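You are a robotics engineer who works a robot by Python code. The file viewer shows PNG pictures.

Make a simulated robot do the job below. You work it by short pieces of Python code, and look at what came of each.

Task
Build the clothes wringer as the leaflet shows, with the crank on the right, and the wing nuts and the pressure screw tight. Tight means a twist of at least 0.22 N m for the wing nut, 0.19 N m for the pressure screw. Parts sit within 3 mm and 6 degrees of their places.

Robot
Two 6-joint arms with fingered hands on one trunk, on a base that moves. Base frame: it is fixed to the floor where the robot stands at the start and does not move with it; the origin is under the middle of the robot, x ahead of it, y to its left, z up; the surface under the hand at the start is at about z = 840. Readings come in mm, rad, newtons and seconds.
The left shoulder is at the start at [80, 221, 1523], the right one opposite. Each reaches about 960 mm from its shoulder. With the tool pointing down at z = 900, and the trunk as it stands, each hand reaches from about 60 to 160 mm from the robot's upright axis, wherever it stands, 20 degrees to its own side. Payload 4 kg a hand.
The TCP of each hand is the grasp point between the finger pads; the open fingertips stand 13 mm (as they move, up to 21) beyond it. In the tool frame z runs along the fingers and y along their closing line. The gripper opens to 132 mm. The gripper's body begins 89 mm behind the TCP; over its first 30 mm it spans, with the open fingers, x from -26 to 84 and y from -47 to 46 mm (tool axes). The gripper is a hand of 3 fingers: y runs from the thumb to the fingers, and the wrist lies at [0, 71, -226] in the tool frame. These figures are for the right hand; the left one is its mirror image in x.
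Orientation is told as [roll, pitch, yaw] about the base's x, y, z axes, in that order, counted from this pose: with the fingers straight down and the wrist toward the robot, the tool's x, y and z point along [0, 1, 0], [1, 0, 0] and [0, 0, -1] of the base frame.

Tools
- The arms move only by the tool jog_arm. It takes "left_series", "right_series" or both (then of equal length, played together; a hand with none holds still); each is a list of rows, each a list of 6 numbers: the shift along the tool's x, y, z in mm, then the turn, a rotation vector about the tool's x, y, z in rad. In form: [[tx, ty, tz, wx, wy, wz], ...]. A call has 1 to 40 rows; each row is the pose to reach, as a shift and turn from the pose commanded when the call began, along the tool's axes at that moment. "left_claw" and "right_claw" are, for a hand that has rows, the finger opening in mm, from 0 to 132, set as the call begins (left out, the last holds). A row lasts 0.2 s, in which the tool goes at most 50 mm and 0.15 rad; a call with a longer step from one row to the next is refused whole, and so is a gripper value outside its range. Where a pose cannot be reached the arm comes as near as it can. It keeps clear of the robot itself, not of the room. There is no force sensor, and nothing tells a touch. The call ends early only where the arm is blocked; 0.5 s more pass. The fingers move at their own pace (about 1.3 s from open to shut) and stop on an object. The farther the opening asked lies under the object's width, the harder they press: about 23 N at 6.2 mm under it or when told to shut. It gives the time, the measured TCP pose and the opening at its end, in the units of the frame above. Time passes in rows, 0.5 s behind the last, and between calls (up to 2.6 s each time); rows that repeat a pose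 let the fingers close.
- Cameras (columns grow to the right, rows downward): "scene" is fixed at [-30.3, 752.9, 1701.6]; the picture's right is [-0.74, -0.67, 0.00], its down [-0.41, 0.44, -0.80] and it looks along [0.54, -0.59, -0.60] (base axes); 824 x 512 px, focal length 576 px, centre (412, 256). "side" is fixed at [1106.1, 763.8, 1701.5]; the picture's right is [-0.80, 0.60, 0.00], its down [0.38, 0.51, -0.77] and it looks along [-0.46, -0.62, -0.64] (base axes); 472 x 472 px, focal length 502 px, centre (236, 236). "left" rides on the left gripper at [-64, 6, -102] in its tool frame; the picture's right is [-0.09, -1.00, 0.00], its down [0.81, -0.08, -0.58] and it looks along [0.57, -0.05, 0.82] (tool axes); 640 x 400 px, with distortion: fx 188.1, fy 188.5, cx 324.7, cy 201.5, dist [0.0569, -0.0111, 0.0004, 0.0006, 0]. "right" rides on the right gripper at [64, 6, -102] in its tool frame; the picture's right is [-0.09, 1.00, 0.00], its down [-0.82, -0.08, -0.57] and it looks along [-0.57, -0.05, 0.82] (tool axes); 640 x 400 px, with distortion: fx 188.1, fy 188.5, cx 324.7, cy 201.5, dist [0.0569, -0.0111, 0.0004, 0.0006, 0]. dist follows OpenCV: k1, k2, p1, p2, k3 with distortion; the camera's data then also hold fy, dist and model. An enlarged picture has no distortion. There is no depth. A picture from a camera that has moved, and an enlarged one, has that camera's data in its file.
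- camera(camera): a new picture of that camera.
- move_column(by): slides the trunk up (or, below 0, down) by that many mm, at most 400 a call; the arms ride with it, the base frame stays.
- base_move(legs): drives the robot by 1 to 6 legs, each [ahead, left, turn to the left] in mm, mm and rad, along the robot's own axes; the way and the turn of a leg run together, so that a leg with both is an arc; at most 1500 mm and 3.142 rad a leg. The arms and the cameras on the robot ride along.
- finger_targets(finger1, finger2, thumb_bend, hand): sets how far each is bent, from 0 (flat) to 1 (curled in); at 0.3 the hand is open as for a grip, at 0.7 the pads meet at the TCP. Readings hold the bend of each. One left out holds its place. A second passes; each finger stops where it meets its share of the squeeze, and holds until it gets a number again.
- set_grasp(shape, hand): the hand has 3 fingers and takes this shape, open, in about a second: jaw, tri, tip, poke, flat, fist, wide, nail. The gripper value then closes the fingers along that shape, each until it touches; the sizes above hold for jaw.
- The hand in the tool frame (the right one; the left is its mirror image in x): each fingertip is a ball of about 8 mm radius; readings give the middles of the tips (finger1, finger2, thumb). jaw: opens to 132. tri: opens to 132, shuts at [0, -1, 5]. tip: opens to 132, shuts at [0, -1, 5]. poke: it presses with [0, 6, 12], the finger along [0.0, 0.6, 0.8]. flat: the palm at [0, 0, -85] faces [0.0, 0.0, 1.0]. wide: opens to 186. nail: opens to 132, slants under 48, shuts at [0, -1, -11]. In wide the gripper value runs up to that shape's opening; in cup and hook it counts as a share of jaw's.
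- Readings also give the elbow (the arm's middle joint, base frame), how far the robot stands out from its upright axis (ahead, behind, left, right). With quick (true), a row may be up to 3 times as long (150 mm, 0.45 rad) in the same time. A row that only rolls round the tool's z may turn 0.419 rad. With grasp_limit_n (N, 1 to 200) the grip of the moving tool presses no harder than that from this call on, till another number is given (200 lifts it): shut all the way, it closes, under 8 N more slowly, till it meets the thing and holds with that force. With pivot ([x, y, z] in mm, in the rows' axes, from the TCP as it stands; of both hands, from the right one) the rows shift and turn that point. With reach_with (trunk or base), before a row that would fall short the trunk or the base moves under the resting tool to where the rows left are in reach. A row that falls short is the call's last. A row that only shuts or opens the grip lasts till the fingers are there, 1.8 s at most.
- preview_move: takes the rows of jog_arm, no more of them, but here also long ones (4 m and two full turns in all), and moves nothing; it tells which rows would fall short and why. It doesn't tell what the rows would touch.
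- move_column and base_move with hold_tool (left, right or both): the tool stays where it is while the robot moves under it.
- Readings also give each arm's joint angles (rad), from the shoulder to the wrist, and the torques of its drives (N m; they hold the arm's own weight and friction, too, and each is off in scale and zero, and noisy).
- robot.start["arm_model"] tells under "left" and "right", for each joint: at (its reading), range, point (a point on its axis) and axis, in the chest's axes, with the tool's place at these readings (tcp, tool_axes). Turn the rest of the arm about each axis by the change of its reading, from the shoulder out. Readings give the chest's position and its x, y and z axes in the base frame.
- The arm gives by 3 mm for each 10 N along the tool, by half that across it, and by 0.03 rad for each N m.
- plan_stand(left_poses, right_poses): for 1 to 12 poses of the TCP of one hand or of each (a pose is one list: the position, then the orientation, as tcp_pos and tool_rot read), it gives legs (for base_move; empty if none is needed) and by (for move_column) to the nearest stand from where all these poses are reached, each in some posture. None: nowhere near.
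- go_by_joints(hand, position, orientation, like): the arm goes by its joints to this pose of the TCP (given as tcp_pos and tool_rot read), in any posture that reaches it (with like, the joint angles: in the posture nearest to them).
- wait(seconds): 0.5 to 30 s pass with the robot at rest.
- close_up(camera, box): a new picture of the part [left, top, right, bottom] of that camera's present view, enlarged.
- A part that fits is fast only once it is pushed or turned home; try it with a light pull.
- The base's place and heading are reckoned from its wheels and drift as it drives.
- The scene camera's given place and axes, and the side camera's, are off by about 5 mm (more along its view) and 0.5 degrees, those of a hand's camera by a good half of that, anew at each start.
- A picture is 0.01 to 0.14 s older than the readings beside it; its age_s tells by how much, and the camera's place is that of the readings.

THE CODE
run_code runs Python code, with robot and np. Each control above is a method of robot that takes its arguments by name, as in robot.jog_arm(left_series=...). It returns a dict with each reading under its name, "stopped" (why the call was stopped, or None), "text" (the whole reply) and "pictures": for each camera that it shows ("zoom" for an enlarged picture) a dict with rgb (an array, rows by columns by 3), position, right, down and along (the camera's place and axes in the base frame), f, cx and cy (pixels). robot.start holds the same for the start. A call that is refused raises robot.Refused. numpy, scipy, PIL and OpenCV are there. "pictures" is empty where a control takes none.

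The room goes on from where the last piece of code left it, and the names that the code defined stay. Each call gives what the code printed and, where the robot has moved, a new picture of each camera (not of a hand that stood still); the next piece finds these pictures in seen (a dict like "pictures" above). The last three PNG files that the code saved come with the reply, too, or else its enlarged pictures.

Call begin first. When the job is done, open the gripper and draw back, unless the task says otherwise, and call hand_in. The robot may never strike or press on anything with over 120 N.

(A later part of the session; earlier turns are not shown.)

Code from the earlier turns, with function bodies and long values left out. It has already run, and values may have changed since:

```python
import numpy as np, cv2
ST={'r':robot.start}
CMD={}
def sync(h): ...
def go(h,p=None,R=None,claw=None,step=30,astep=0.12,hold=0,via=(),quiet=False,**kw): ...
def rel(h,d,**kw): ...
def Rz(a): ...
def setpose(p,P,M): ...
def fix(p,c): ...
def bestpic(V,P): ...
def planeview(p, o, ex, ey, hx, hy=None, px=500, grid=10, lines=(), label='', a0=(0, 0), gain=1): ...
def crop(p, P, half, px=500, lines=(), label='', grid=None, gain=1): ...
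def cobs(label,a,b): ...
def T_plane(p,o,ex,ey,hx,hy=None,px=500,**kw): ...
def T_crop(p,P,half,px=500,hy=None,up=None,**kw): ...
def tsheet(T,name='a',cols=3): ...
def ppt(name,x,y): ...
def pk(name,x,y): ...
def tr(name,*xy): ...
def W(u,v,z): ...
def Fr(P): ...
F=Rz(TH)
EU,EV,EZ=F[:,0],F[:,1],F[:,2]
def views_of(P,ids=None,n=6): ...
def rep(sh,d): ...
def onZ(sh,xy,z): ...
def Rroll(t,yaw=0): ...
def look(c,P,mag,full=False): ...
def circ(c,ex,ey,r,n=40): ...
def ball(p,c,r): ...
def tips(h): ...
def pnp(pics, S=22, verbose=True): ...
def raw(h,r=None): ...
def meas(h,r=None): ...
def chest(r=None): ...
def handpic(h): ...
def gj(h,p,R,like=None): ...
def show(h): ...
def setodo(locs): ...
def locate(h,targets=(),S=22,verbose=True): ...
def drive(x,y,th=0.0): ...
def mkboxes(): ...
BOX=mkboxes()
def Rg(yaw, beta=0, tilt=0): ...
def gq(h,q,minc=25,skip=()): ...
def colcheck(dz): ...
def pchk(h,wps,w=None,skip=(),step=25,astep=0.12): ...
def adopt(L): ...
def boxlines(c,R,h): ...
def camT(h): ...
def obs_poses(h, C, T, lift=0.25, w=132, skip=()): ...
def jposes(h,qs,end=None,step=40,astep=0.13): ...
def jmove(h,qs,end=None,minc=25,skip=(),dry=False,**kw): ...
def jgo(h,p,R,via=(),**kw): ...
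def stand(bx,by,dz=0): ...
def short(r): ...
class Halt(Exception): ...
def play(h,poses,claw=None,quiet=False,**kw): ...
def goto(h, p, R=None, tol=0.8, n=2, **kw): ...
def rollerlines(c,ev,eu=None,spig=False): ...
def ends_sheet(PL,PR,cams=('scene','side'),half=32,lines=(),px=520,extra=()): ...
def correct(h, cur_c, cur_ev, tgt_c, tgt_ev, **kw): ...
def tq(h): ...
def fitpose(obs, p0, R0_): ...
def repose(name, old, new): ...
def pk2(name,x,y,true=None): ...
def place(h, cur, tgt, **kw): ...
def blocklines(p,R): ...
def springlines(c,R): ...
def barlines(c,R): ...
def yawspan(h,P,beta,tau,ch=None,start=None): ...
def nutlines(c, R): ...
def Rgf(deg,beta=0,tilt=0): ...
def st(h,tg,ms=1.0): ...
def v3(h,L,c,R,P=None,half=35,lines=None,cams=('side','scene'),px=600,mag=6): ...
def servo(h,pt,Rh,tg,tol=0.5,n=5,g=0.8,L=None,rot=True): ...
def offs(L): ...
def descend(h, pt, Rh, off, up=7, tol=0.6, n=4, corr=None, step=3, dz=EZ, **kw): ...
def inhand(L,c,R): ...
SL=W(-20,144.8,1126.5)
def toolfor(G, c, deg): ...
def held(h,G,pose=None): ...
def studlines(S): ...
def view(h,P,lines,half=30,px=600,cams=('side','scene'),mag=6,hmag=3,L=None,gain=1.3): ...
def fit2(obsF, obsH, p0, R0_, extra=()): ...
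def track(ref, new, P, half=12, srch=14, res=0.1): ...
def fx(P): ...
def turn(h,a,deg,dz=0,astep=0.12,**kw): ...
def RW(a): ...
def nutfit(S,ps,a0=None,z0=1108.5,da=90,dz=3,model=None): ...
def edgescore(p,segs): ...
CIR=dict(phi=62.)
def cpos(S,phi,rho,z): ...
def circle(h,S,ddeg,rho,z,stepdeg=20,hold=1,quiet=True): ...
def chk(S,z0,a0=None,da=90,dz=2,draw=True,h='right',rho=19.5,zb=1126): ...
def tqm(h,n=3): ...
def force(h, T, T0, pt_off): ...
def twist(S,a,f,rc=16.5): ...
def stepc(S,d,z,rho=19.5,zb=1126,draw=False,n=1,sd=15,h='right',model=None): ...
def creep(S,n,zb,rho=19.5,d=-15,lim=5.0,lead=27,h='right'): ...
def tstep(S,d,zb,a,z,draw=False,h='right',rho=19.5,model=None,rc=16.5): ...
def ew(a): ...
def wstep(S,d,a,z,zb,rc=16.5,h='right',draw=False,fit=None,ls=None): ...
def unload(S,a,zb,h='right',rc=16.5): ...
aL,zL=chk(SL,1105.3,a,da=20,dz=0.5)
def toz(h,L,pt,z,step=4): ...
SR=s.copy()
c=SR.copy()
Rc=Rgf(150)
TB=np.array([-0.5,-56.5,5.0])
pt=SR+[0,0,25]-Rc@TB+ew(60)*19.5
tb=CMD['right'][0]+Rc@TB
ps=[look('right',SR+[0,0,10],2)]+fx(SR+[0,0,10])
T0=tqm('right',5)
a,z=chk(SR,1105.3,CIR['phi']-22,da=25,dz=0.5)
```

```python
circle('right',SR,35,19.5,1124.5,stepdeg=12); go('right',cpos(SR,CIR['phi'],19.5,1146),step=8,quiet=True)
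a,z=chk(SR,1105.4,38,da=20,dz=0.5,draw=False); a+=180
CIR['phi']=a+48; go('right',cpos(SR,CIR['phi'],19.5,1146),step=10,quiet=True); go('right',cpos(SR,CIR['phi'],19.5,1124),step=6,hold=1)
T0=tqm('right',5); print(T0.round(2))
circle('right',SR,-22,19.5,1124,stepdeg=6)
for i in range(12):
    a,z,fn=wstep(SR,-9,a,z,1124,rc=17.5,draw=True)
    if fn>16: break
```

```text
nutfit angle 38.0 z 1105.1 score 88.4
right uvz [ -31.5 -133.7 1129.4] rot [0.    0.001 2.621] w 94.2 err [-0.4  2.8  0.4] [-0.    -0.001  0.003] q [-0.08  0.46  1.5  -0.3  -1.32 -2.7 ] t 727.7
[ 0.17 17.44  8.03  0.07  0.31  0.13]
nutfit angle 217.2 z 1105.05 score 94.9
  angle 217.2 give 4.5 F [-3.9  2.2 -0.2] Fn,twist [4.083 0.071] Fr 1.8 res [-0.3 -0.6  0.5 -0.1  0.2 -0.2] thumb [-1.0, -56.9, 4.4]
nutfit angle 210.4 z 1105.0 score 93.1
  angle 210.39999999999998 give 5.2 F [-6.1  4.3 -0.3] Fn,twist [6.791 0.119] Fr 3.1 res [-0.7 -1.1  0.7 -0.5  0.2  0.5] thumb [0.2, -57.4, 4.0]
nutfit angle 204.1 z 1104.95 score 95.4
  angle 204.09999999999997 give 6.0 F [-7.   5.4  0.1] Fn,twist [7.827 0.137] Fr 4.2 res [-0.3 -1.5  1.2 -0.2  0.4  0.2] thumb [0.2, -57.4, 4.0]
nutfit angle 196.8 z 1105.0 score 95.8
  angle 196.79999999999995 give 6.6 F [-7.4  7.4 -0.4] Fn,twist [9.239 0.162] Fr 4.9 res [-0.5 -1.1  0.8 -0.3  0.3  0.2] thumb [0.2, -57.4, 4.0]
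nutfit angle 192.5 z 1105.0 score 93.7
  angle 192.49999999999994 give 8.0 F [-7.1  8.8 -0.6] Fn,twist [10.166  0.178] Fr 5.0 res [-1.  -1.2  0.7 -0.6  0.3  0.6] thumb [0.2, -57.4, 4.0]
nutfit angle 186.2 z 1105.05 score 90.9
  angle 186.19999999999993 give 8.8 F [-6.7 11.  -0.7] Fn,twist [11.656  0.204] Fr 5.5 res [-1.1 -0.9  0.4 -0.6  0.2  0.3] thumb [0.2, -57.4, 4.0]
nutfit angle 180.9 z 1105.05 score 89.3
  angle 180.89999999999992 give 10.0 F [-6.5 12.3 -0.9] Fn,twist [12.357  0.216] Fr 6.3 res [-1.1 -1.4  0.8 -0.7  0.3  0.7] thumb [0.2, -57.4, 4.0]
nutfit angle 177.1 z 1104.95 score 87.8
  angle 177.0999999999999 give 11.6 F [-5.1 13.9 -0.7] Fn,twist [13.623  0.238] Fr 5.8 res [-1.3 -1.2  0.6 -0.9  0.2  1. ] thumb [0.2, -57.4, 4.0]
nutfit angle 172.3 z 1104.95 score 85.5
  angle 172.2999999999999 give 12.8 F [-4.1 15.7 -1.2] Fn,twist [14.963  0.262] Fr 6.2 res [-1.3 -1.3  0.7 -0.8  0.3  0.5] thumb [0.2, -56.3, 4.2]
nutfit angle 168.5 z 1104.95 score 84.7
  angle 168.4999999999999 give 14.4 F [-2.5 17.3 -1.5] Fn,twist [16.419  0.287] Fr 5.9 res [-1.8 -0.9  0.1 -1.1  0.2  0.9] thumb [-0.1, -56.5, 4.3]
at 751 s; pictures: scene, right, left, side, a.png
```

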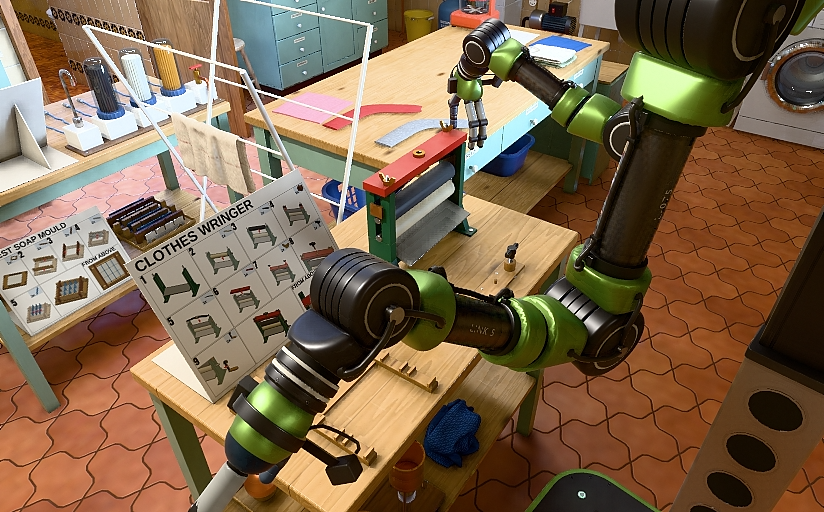

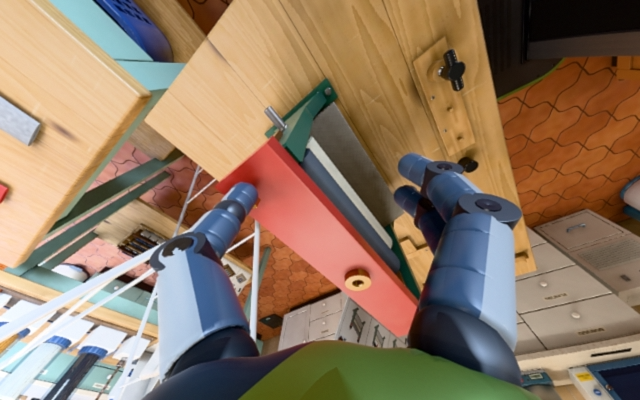

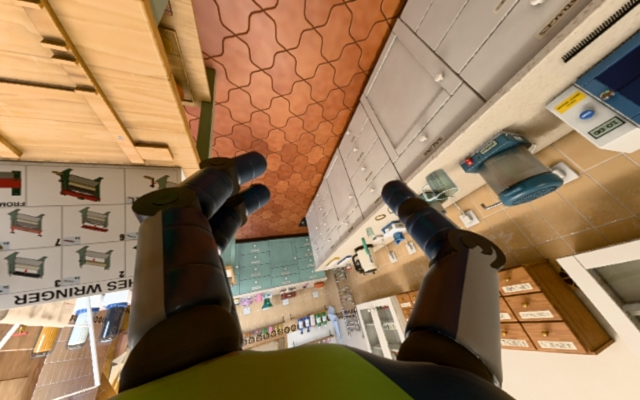

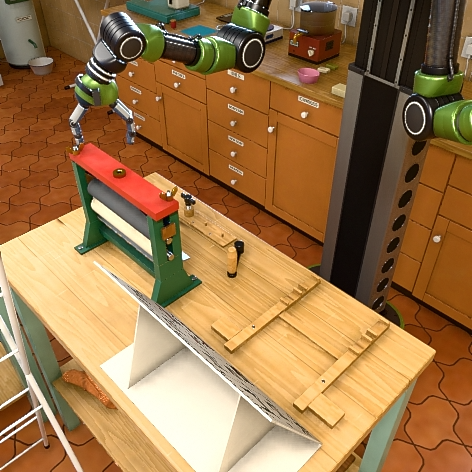

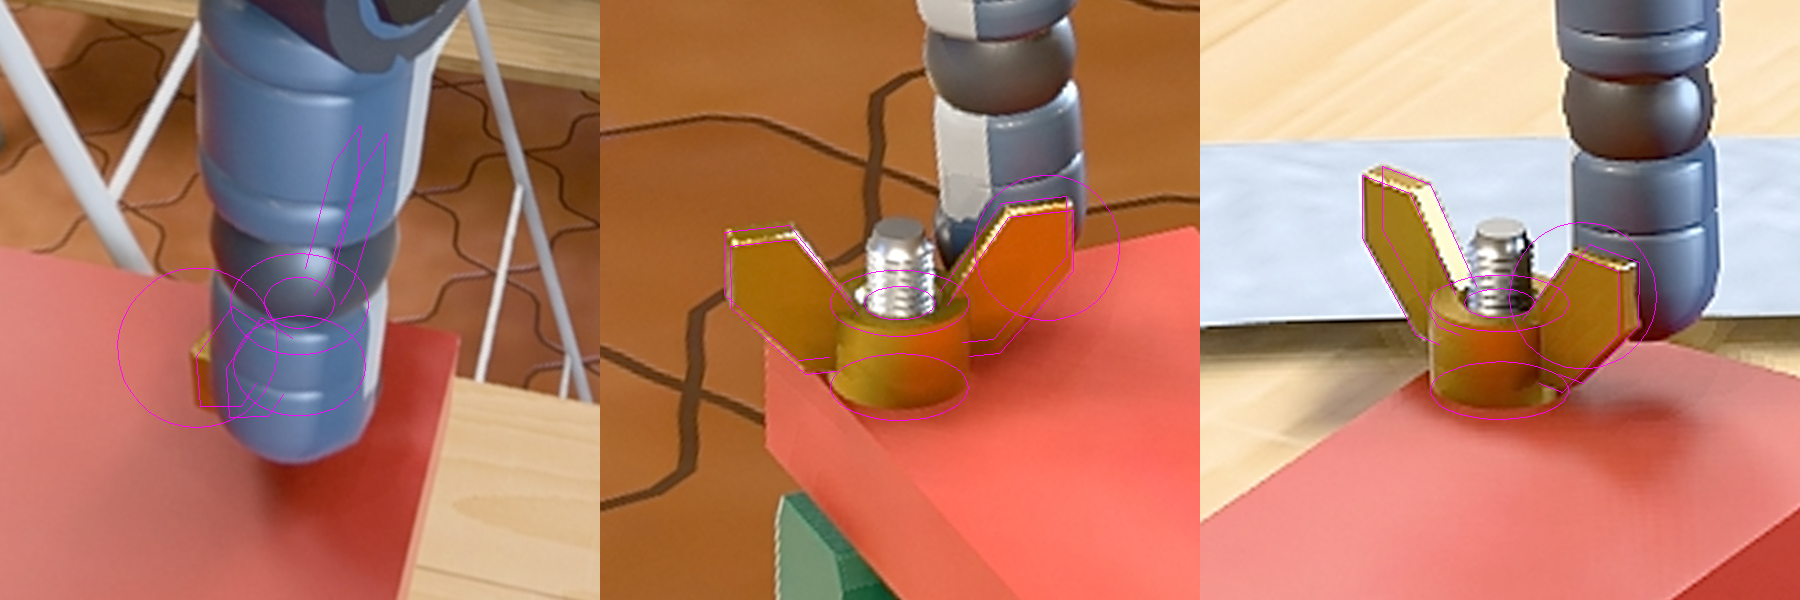

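```python
b,e=tr('a',(1012,200),(1647,268)); print(Fr(b),e,'radial',(b-SR)@ew(a),'normal',(b-SR)@ew(a+90))
for i in range(6):
    a,z,fn=wstep(SR,-8,a,z,1124,rc=17.5,draw=True)
    if fn>21.5: break
```

```text
[   2.379 -150.3   1123.587] [0.4, 0.4] radial 15.94308820845727 normal 8.84669369131996
nutfit angle 165.4 z 1104.8 score 87.6
  angle 165.3999999999999 give 15.9 F [-0.  19.  -1.1] Fn,twist [18.411  0.322] Fr 4.8 res [-2.2 -1.6  0.6 -1.2  0.5  0.4] thumb [-0.2, -57.7, 5.3]
nutfit angle 159.8 z 1104.95 score 89.3
  angle 159.7999999999999 give 16.6 F [ 1.4 20.9 -0.5] Fn,twist [20.094  0.352] Fr 5.9 res [-1.5 -0.7  0.  -0.8  0.2  0.4] thumb [-0.3, -56.0, 3.9]
nutfit angle 156.2 z 1104.95 score 92.5
  angle 156.1999999999999 give 17.9 F [ 4.7 22.  -2. ] Fn,twist [22.077  0.386] Fr 4.6 res [-1.1 -1.   0.5 -0.5  0.4 -0.3] thumb [-0.1, -55.6, 3.4]
at 757 s; pictures: scene, right, side, a.png
```

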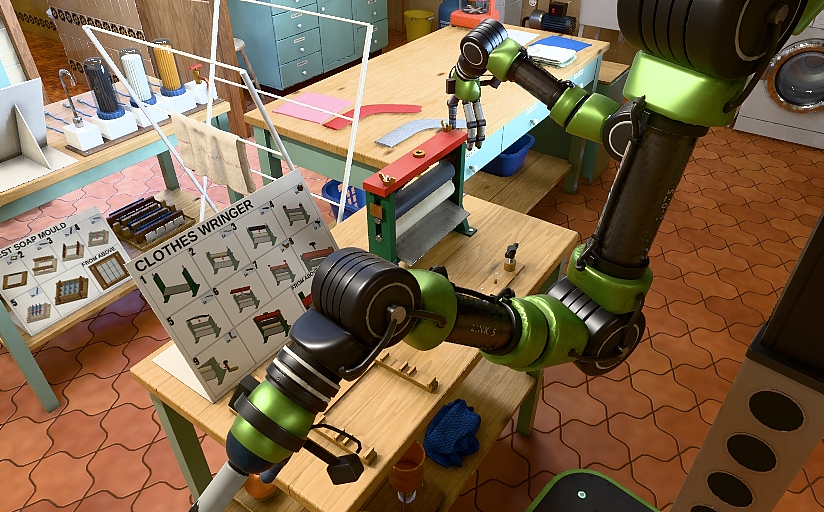

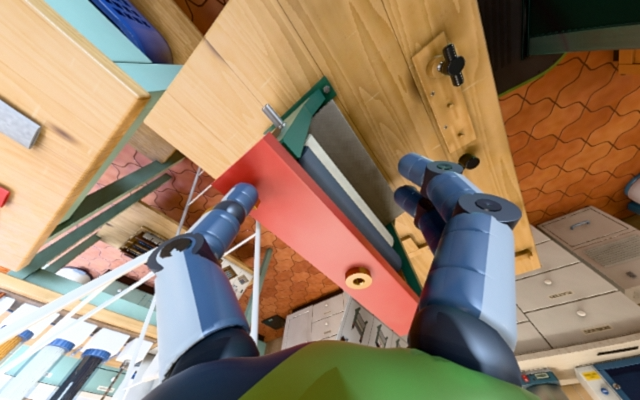

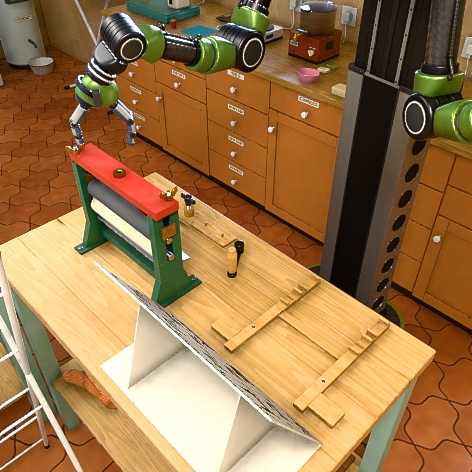

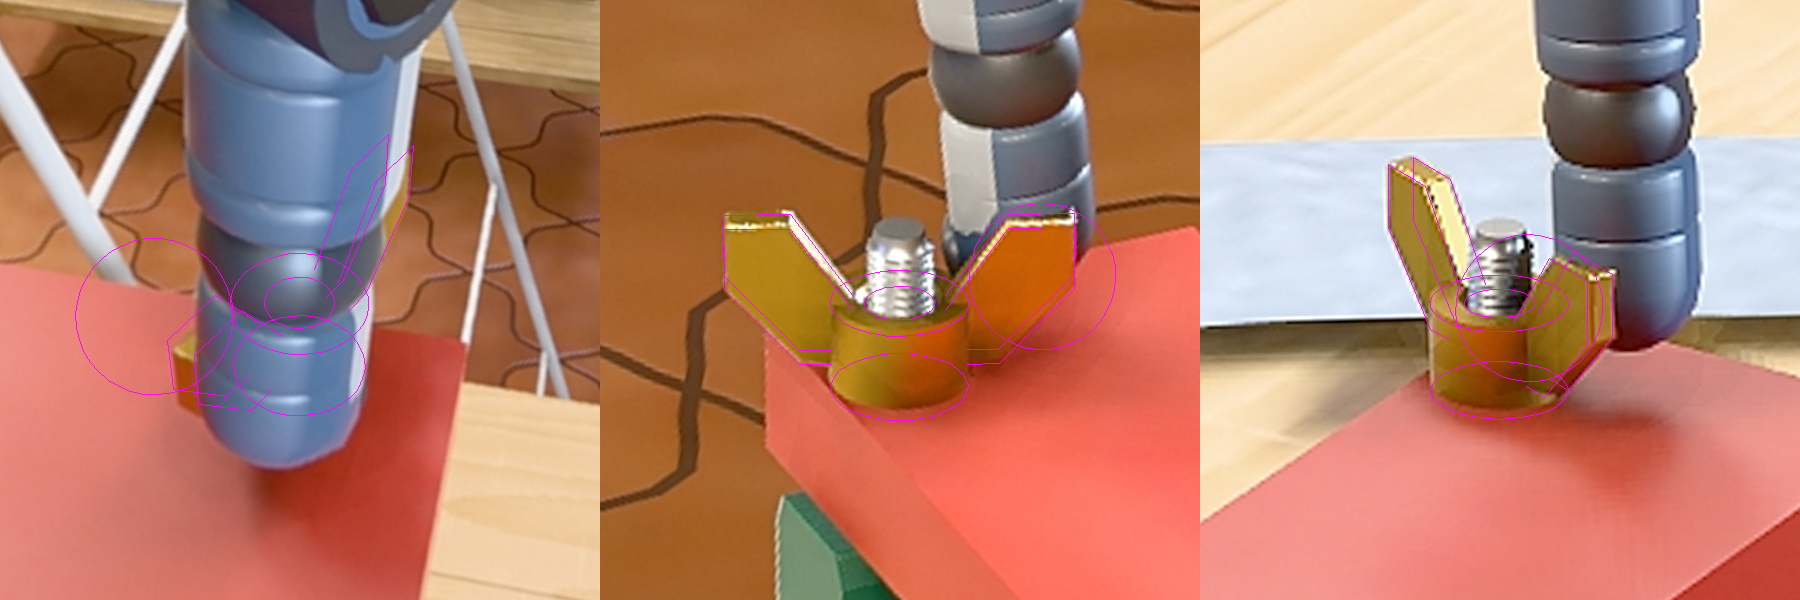

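```python
b,e=tr('a',(1020,212),(1627,278)); print(Fr(b),e,'radial',(b-SR)@ew(a),'normal',(b-SR)@ew(a+90))
unload(SR,a,1124)
aR_,zR=chk(SR,1105.1,a,da=20,dz=0.5,draw=False); chk(SL,1105.3,aL,da=20,dz=0.5,draw=False)
BOX['nutL']=(SL-EZ*9,F,np.array([22,22,12.])); BOX['nutR']=(SR-EZ*9,F,np.array([22,22,12.]))
PS=W(-224.8,-59.6,908.5); Rh=Rgf(180); sync('right')
wps=[(W(-190,-70,1190),Rgf(160)),(W(-223,-59,1050),Rgf(172)),(W(-223,-58.5,955),Rh)]
ok,cl=pchk('right',wps,w=95)
if ok and cl>20:
    go('right',*wps[0],step=30); go('right',*wps[2],via=wps[1:2],claw=36,step=25,hold=1)
    L=st('right',[(PS-[0,0,10],2.5)])
    ps=view('right',PS-[0,0,22],[circ(PS,EU,EV,10.5),[PS,PS-EZ*60]],half=50,L=L)
```

```text
[   2.958 -146.706 1123.659] [0.6, 0.6] radial 14.612864760547467 normal 8.518372550879748
right uvz [ -51.4 -122.1 1129.1] rot [-0.001  0.003  2.621] w 93.5 err [-0.6  1.9  0.1] [-0.001 -0.003  0.003] q [-0.1   0.41  1.58 -0.31 -1.36 -2.69] t 759.5
[ 0.05 15.94  8.09 -0.01  0.35  0.13]
nutfit angle 159.2 z 1105.2 score 91.8
nutfit angle 176.8 z 1105.45 score 94.0
pchk right ik 22.3 margin 0.0 clear (40, 'finger', 'nutR') q [-0.17 -0.12  1.74 -0.02 -0.92 -3.  ]
at 761 s; pictures: scene, right, left, side, 1217_zoom.png, 1218_zoom.png, 1219_zoom.png
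```

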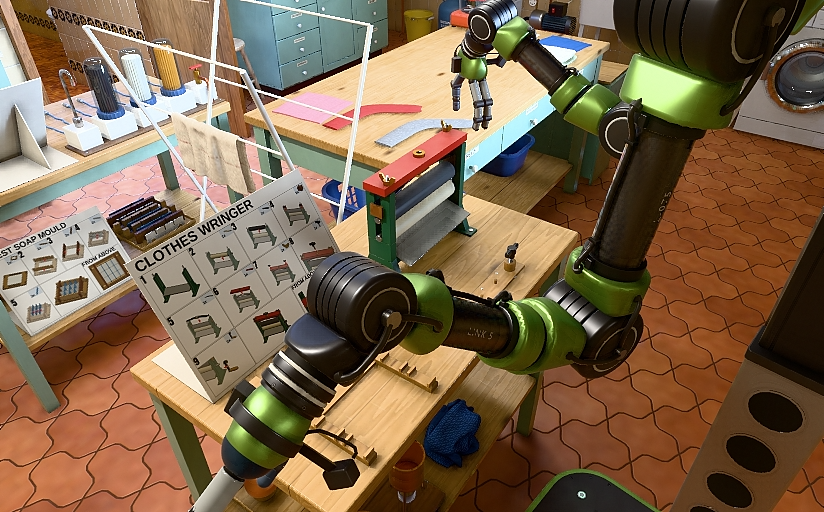

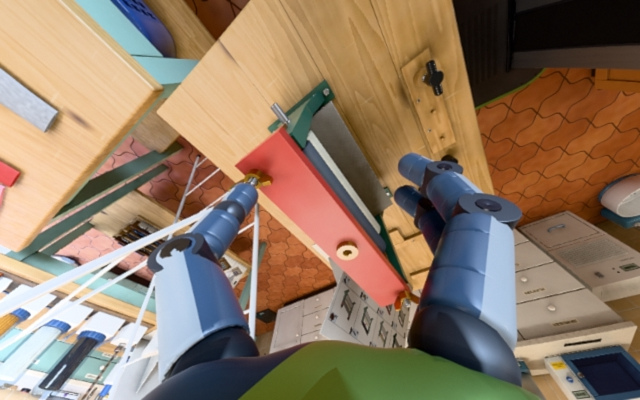

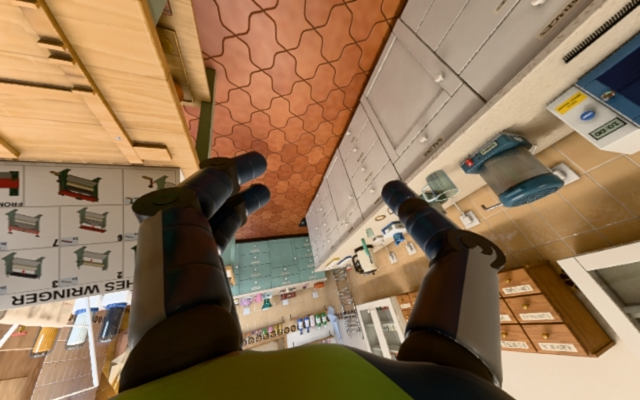

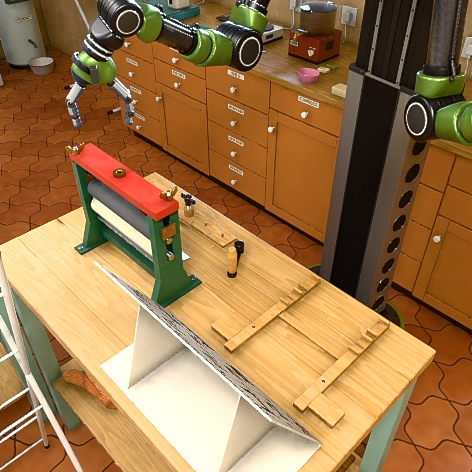

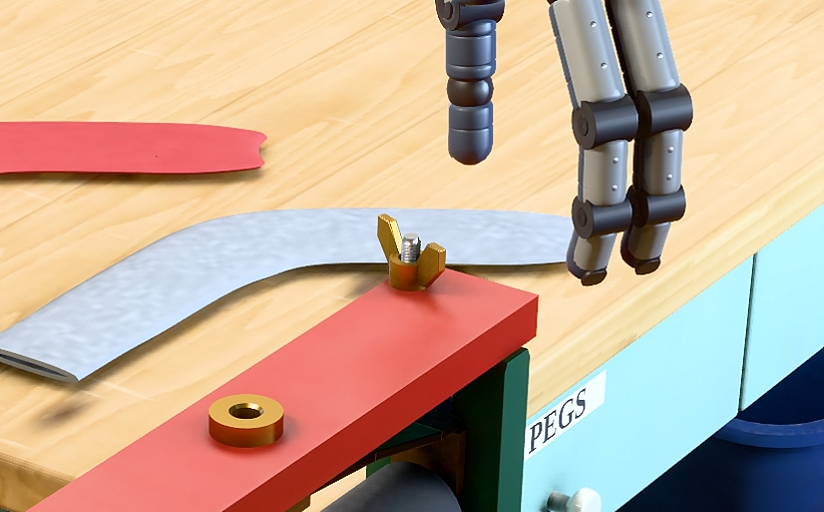

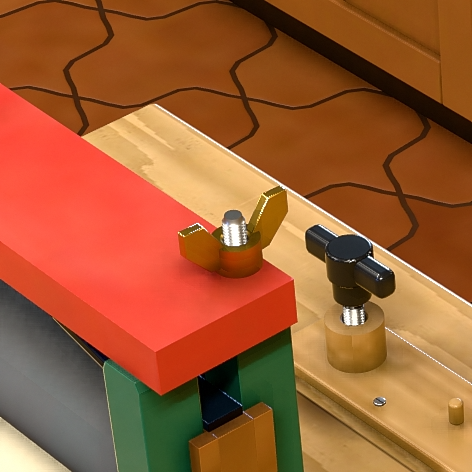

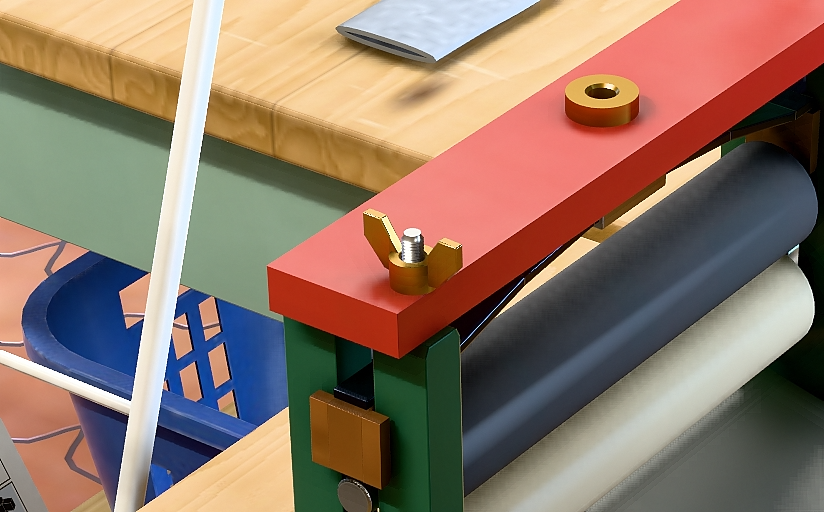

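```python
Rh=Rgf(172)
wps=[(W(-190,-70,1190),Rgf(155)),(W(-223,-59,1050),Rgf(165)),(W(-223,-58.5,950),Rh)]
ok,cl=pchk('right',wps,w=95); pchk('right',wps+[(W(-223,-58.5,903),Rh)],w=36,skip=('screw',))
if ok and cl>20:
    go('right',*wps[0],step=30); go('right',*wps[2],via=wps[1:2],claw=34,step=25,hold=1)
    L=st('right',[(PS-[0,0,10],2.5)])
    ps=view('right',PS-[0,0,22],[circ(PS,EU,EV,10.5),[PS,PS-EZ*60]],half=50,L=L)
```

```text
pchk right ik 0.0 margin 0.11 clear (41, 'finger', 'nutR') q [-0.2  -0.12  1.72 -0.16 -0.92 -2.89]
pchk right ik 0.0 margin 0.11 clear (50, 'finger', 'table') q [-0.2  -0.1   1.57 -0.18 -0.79 -2.86]
right uvz [-189.3  -71.  1189.2] rot [ 0.    -0.003  2.705] w 93.6 err [ 0.7 -1.  -0.8] [ 0.001  0.003 -0.   ] q [-0.21  0.15  2.15 -0.32 -1.66 -2.77] t 762.7
right uvz [-221.6  -60.4  950.8] rot [-0.002  0.     2.999] w 34.4 err [ 1.4 -1.9  0.8] [ 0.002 -0.    -0.003] q [-0.19 -0.13  1.73 -0.15 -0.92 -2.9 ] t 765.5
true [-220.   -61.7  950.7] [-0.001  0.001  3.   ] tq [0.36 5.7  8.51 0.16 0.27 0.19]
at 766 s; pictures: scene, right, side, a.png
```

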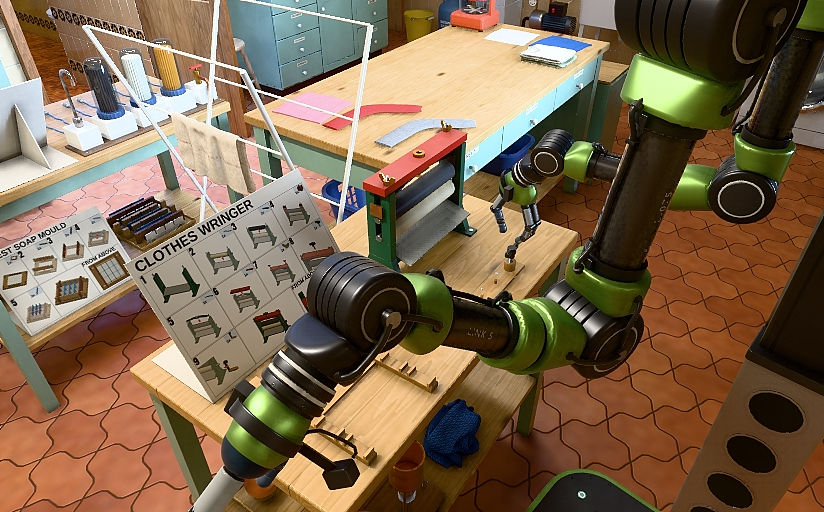

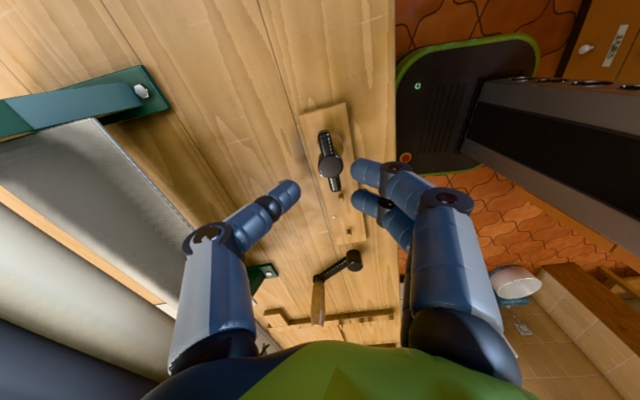

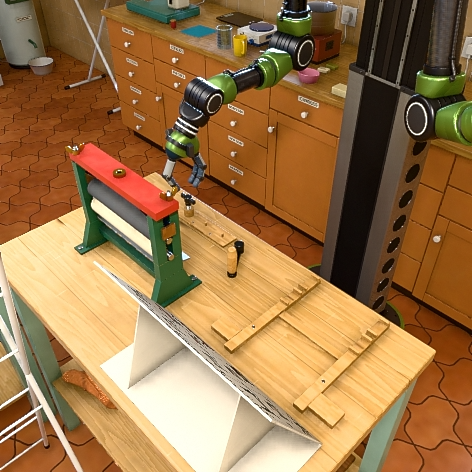

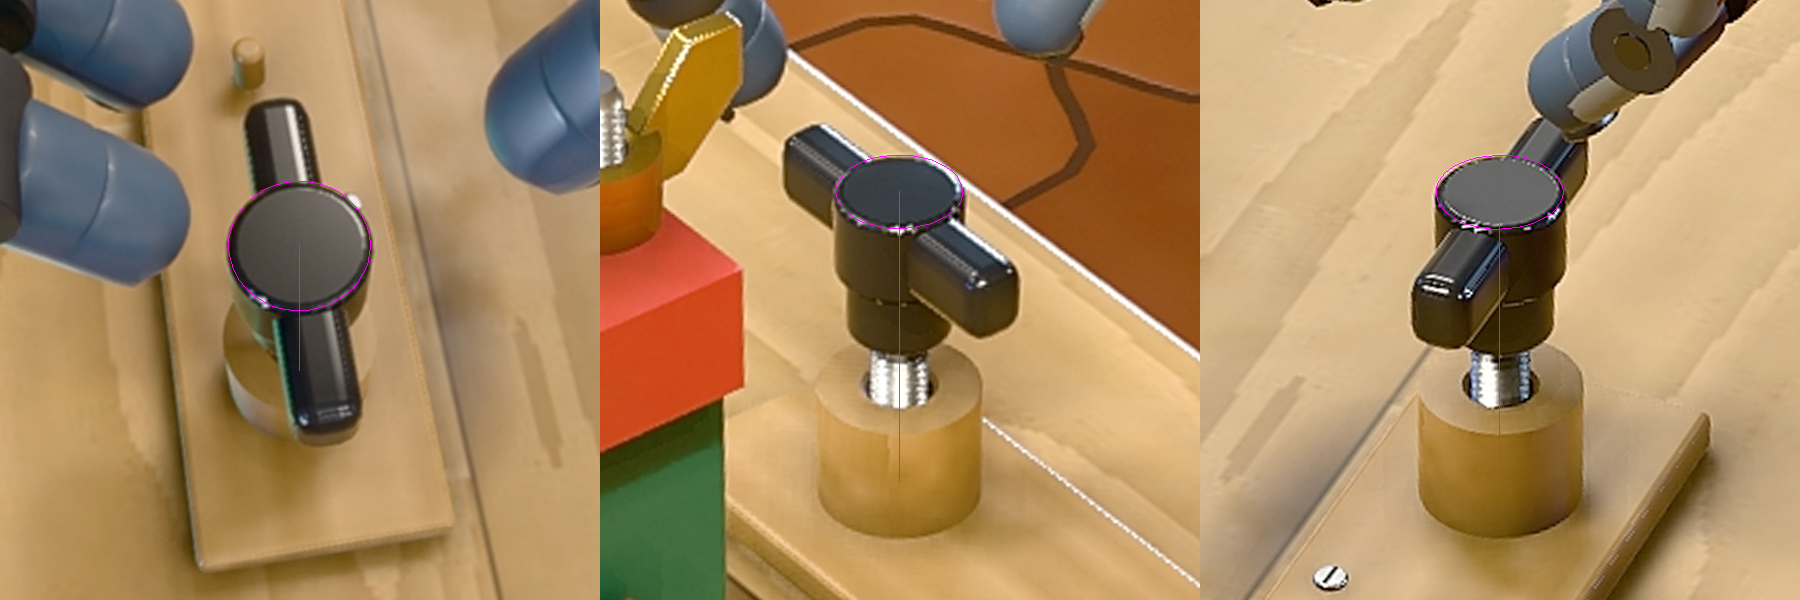

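```python
def screwlines(t,R,Ln=63):
    # t: middle of the head's top; R[:,1] along the handle
    z=R[:,2]; out=[circ(t,R[:,0],R[:,1],10.5),circ(t-z*15.5,R[:,0],R[:,1],10.7),circ(t-z*28,R[:,0],R[:,1],8.3),circ(t-z*Ln,R[:,0],R[:,1],4.5),[t,t-z*Ln]]
    for s in(1,-1):
        for x in(5.5,-5.5): out.append([t+R@[x,s*a,b] for a,b in((9.5,-2),(28.5,-2),(28.5,-14),(9.5,-14))])
    return out
pt=PS-Rh@np.array([-0.45,1.0,0])
e=0.8*(pt-L['true'][0]); e[2]=925-L['true'][0][2]; rel('right',e,step=6,hold=1); L=st('right',[(PS-[0,0,10],2.5)]); print('in tool',(L['true'][1].T@(PS-L['true'][0])).round(1))
e=0.65*(pt-L['true'][0]); e[2]=905.3-L['true'][0][2]; rel('right',e,step=5,hold=1); L=st('right',[(PS-[0,0,10],2.5)]); print('in tool',(L['true'][1].T@(PS-L['true'][0])).round(1))
ps=view('right',PS-[0,0,12],screwlines(PS,F),half=45,L=L)
```

```text
right uvz [-224.9  -58.1  924.8] rot [-0.002  0.002  2.999] w 34.4 err [ 1.2 -0.8  0.5] [ 0.002 -0.002 -0.003] q [-0.19 -0.13  1.65 -0.17 -0.84 -2.87] t 767.6
true [-224.1  -59.5  924.5] [-0.001  0.002  2.999] tq [0.08 5.79 8.83 0.21 0.33 0.09]
in tool [ 0.3  0.7 16. ]
right uvz [-225.4  -58.9  905.2] rot [-0.002  0.     2.999] w 34.4 err [ 0.5 -1.2  0.1] [ 0.002 -0.    -0.003] q [-0.19 -0.12  1.59 -0.18 -0.79 -2.86] t 769.3
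true [-225.8  -59.8  905.8] [-0.003  0.     2.999] tq [-0.11  6.2   7.73  0.2   0.38  0.19]
in tool [-0.3 -1.  -2.7]
at 770 s; pictures: scene, right, side, a.png
```

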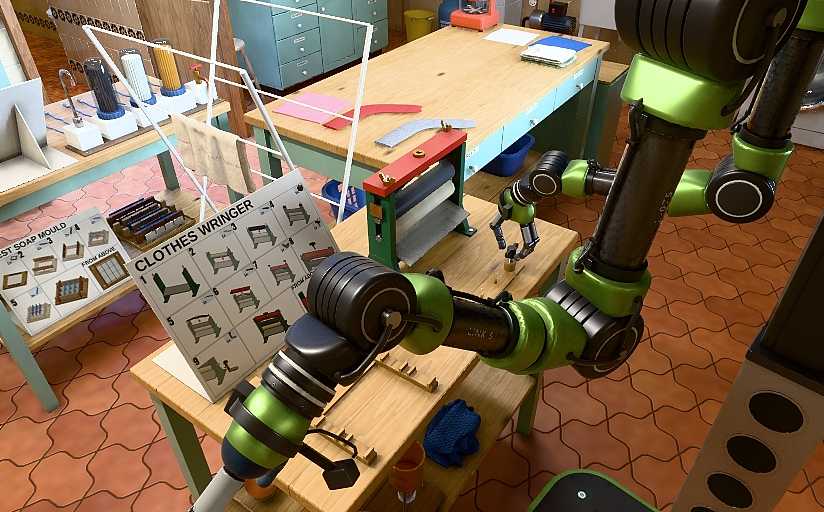

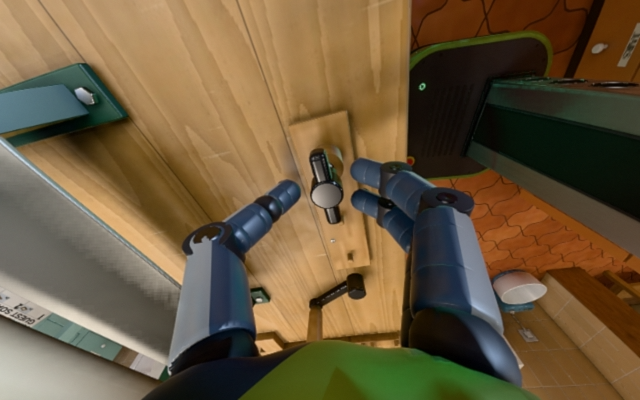

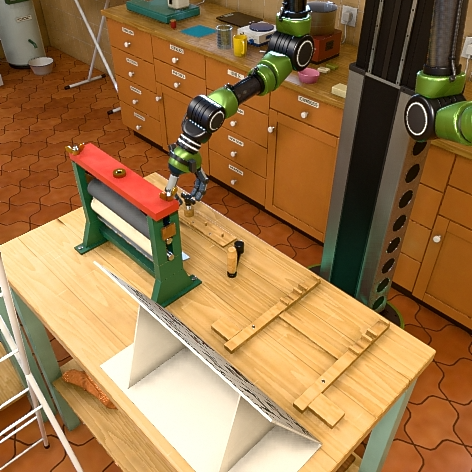

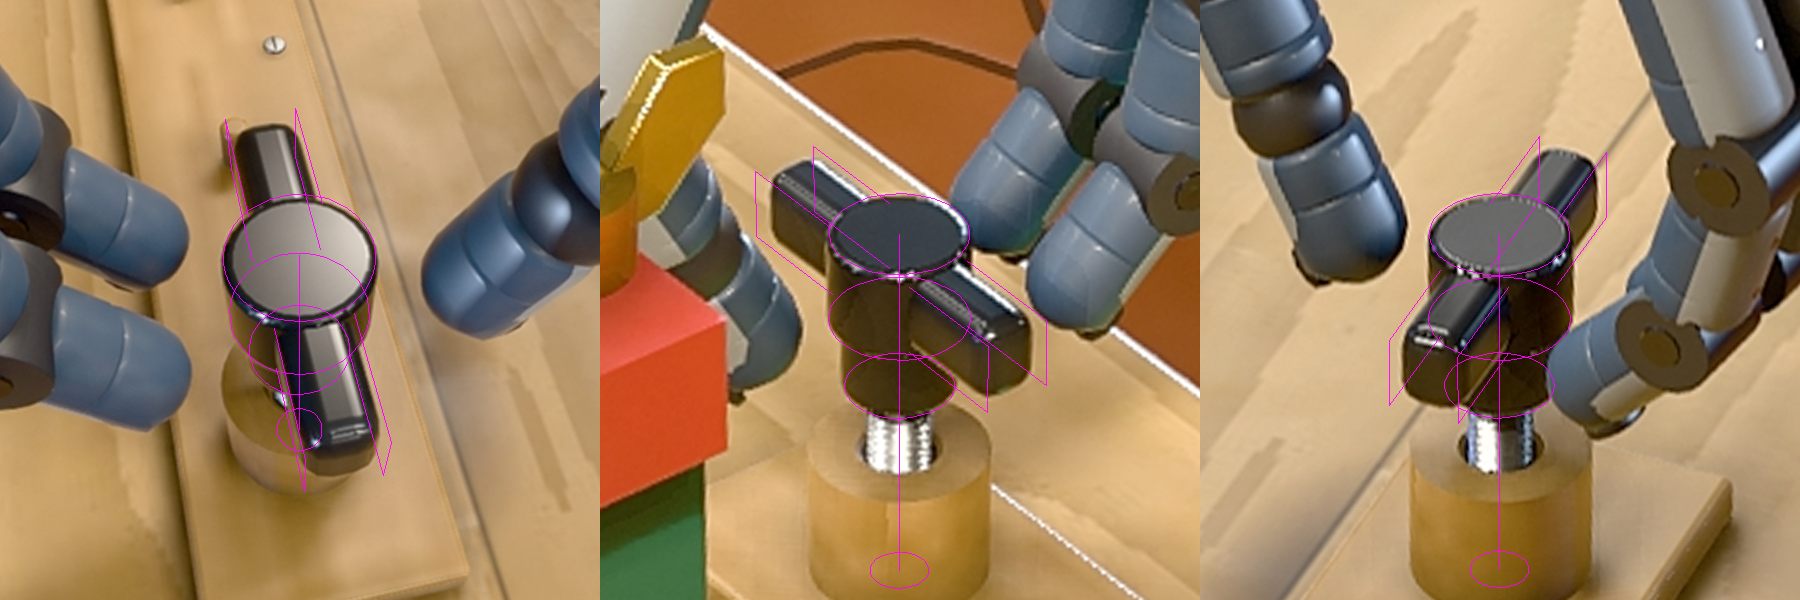

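```python
rel('right',EU*1.6-EV*0.2,hold=1)
go('right',None,None,claw=0,hold=3,grasp_limit_n=12); print(ST['r']['right_fingertips'],tq('right'))
L=st('right',[(PS-[0,0,10],2.5)]); print('in tool',(L['true'][1].T@(PS-L['true'][0])).round(1))
ps=view('right',PS-[0,0,12],screwlines(PS,F@Rz(np.radians(-8))),half=45,L=L)
```

```text
right uvz [-223.3  -58.7  905.5] rot [-0.002  0.002  2.999] w 34.4 err [ 1.1 -0.8  0.4] [ 0.002 -0.002 -0.003] q [-0.19 -0.11  1.58 -0.18 -0.78 -2.86] t 770.5
right uvz [-223.4  -58.7  905.3] rot [-0.002  0.     2.999] w 14.5 err [ 1.  -0.8  0.2] [ 0.002 -0.    -0.003] q [-0.19 -0.11  1.58 -0.18 -0.78 -2.86] t 772.1
[[12.1, 13.3, 4.7], [-11.4, 14.0, 4.9], [-0.1, -15.7, 3.2]] [-0.22  5.52  8.62  0.13  0.64  0.2 ]
true [-223.6  -61.1  905.5] [-0.     0.001  3.   ] tq [-0.04  6.68  9.15  0.1   0.53  0.19]
in tool [-1.3  1.4 -3. ]
at 773 s; pictures: scene, right, side, a.png
```

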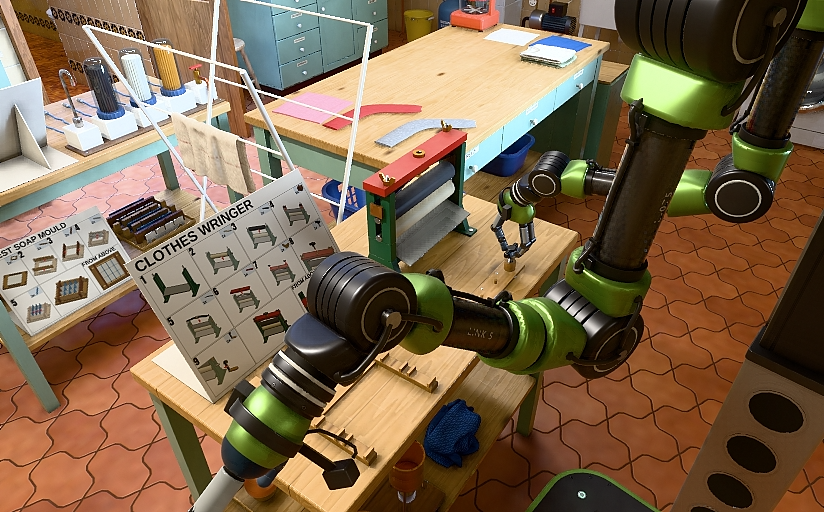

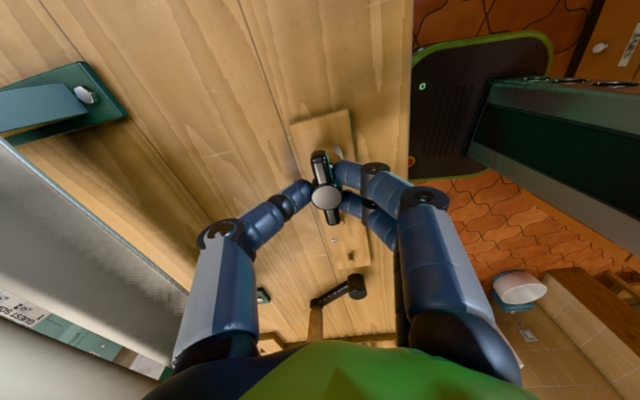

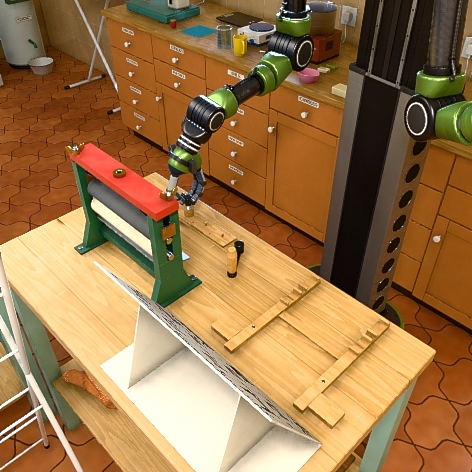

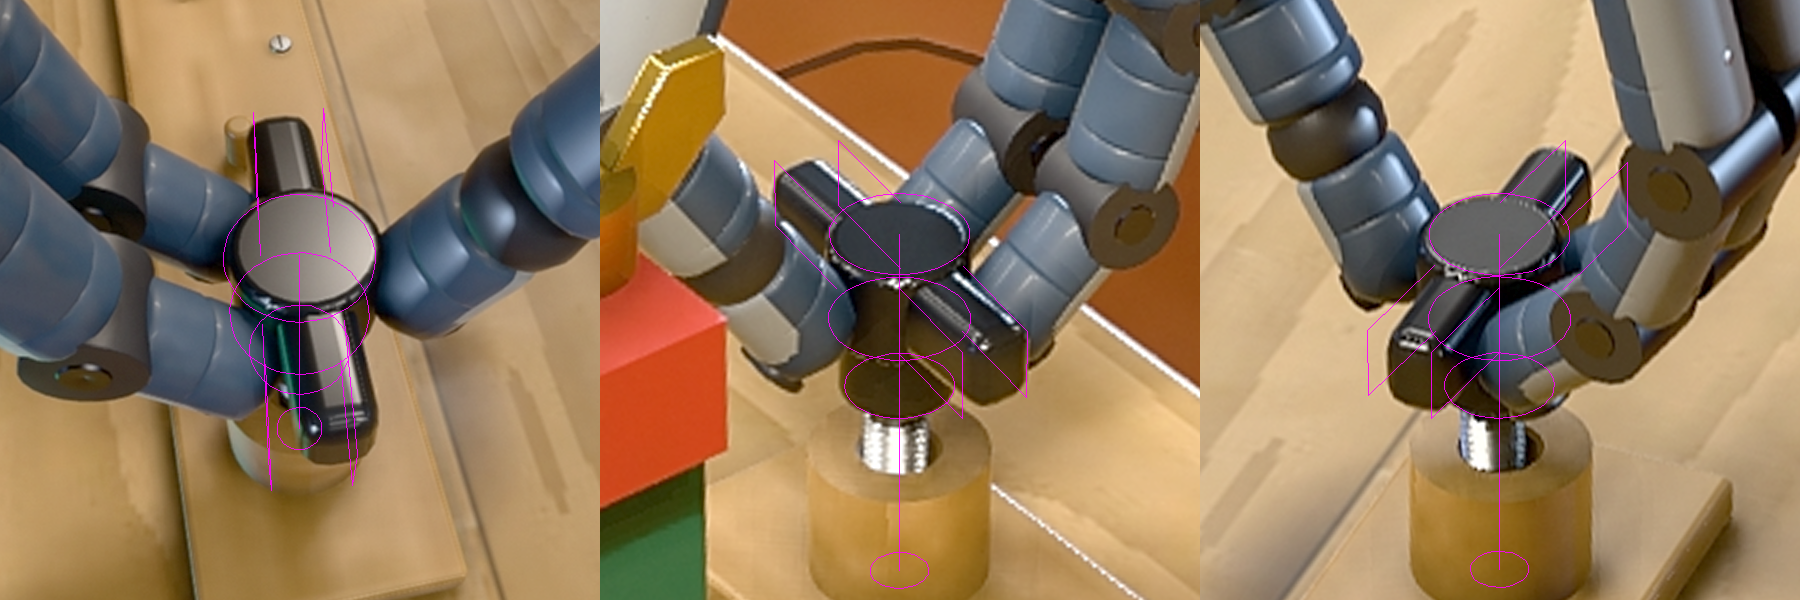

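```python
Lg=L
rel('right',[0,0,40],step=4,quiet=True); rel('right',[0,0,25],step=8,hold=1); print(ST['r']['right_fingertips'],tq('right'))
L=st('right',[(PS+[0,0,45],2.5)]); t=L['true'][0]+L['true'][1]@np.array([-0.5,0.5,-3]); RS=F@Rz(np.radians(-3))
ps=view('right',t-[0,0,35],screwlines(t,RS),half=50,L=L)
```

```text
right uvz [-223.3  -58.2  969.5] rot [-0.002  0.002  2.999] w 15.2 err [ 1.  -0.3 -0.6] [ 0.002 -0.002 -0.003] q [-0.19 -0.13  1.79 -0.15 -0.97 -2.9 ] t 776.5
[[12.1, 13.3, 4.7], [-11.4, 14.0, 4.9], [-0.1, -15.7, 3.2]] [0.61 6.56 9.22 0.22 0.36 0.17]
true [-223.1  -59.6  970.1] [0.001 0.001 2.998] tq [0.12 5.47 8.76 0.09 0.42 0.27]
at 777 s; pictures: scene, right, side, a.png
```

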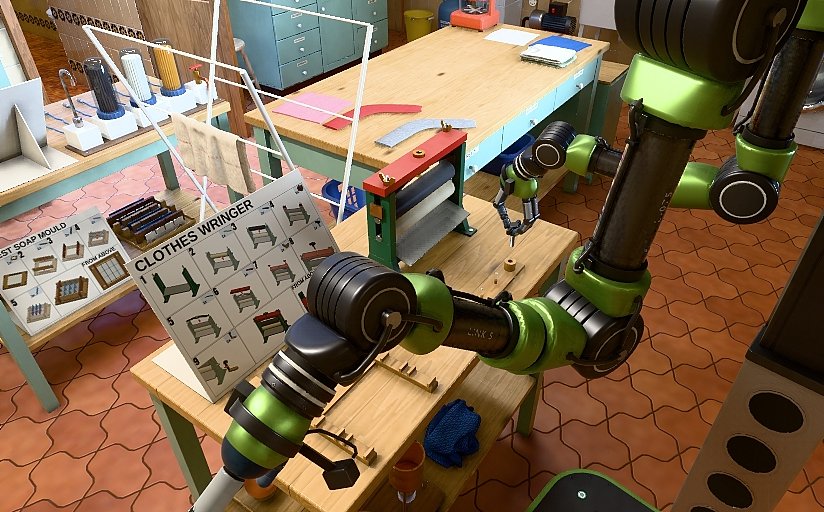

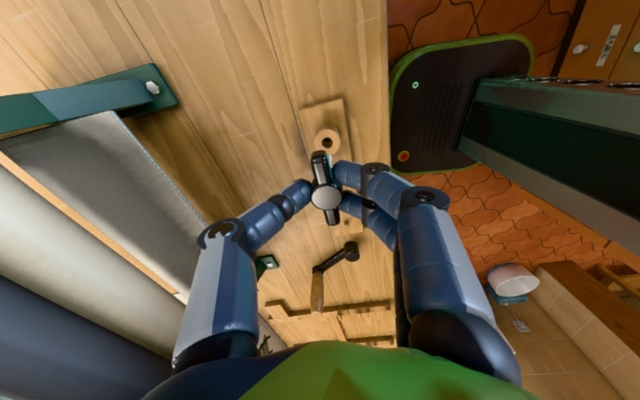

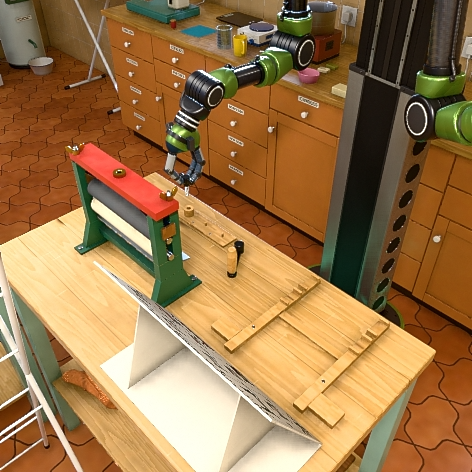

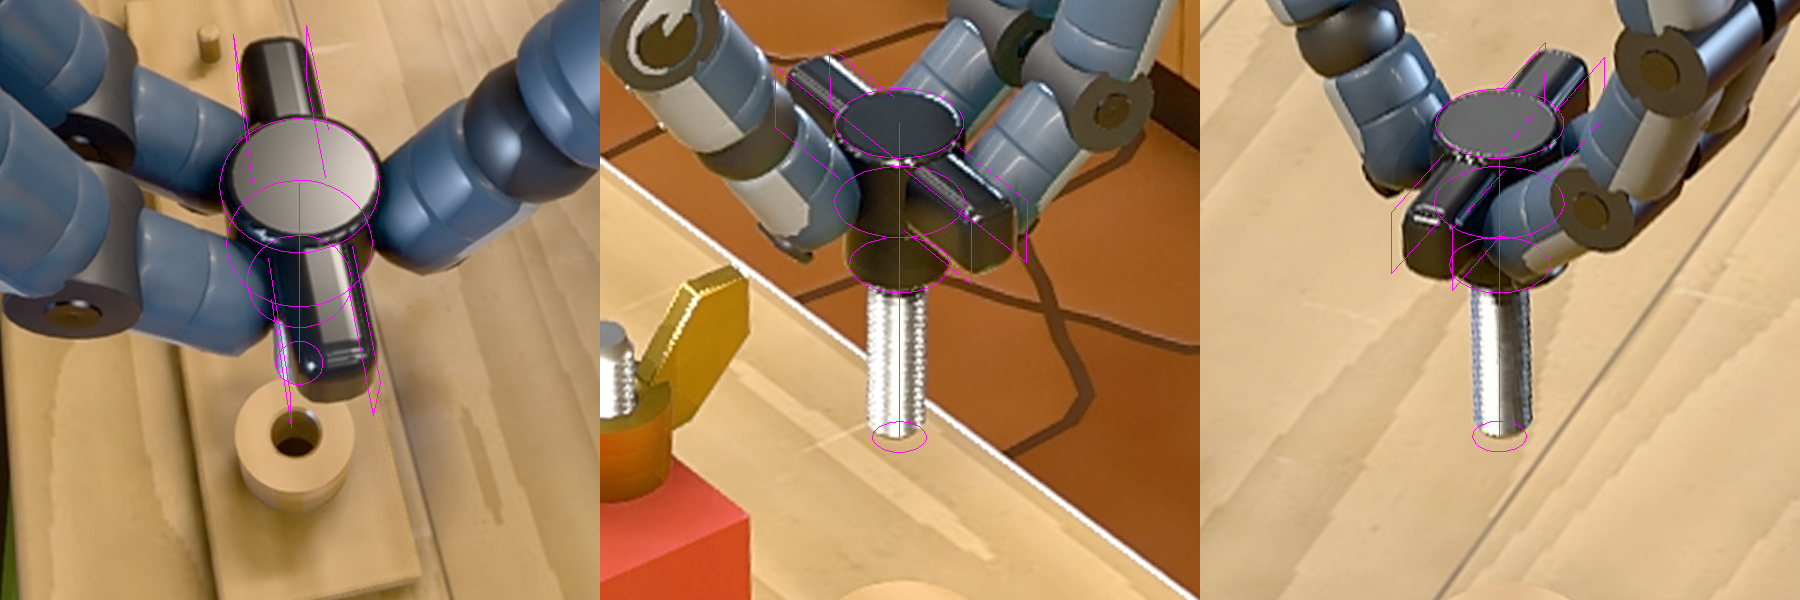

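```python
BO=W(0,0,1114.5); GS=(np.array([-0.5,0.5,-3+61.5]),L['true'][1].T@RS)   # tip in the tool
p1,R1=toolfor(GS,BO+[0,0,10],171); sync('right'); off=np.array([0.2,-0.8,-0.2])
wps=[(W(-222,-50,1225),Rgf(165)),(W(-110,-25,1228),Rgf(168)),(p1-off+[0,0,35],R1)]
ok,cl=pchk('right',wps)
if ok and cl>15:
    go('right',*wps[2],via=wps[:2],step=25,hold=1); go('right',p1-off,R1,step=6,hold=1)
    tip,RS=held('right',GS); t=tip+RS[:,2]*61.5
    ps=[look('right',BO+[0,0,30],2.5)]+fx(BO+[0,0,30])
    bosslines=[circ(BO,EU,EV,14),circ(BO,EU,EV,5),circ(BO,EU,EV,6.5),[BO,BO+EZ*80]]
    tsheet([T_crop(p,BO+[0,0,32],48,px=600,lines=screwlines(t,RS,61.5)+bosslines,gain=1.3) for p in ps],'a',3)
```

```text
pchk right ik 0.0 margin 0.1 clear (70, 'finger', 'screw') q [-0.28  0.63  1.47 -0.19 -1.43 -2.88]
right uvz [  -1.     2.7 1217.4] rot [ 0.    -0.002  2.988] w 14.5 err [-1.3  2.4 -0.8] [0.001 0.003 0.003] q [-0.28  0.62  1.51 -0.19 -1.45 -2.89] t 782.0
right uvz [   2.1    2.4 1182. ] rot [ 0.    -0.002  2.988] w 14.5 err [ 1.9  2.1 -1.2] [0.001 0.003 0.003] q [-0.28  0.59  1.45 -0.19 -1.36 -2.87] t 783.6
at 784 s; pictures: scene, right, side, a.png
```

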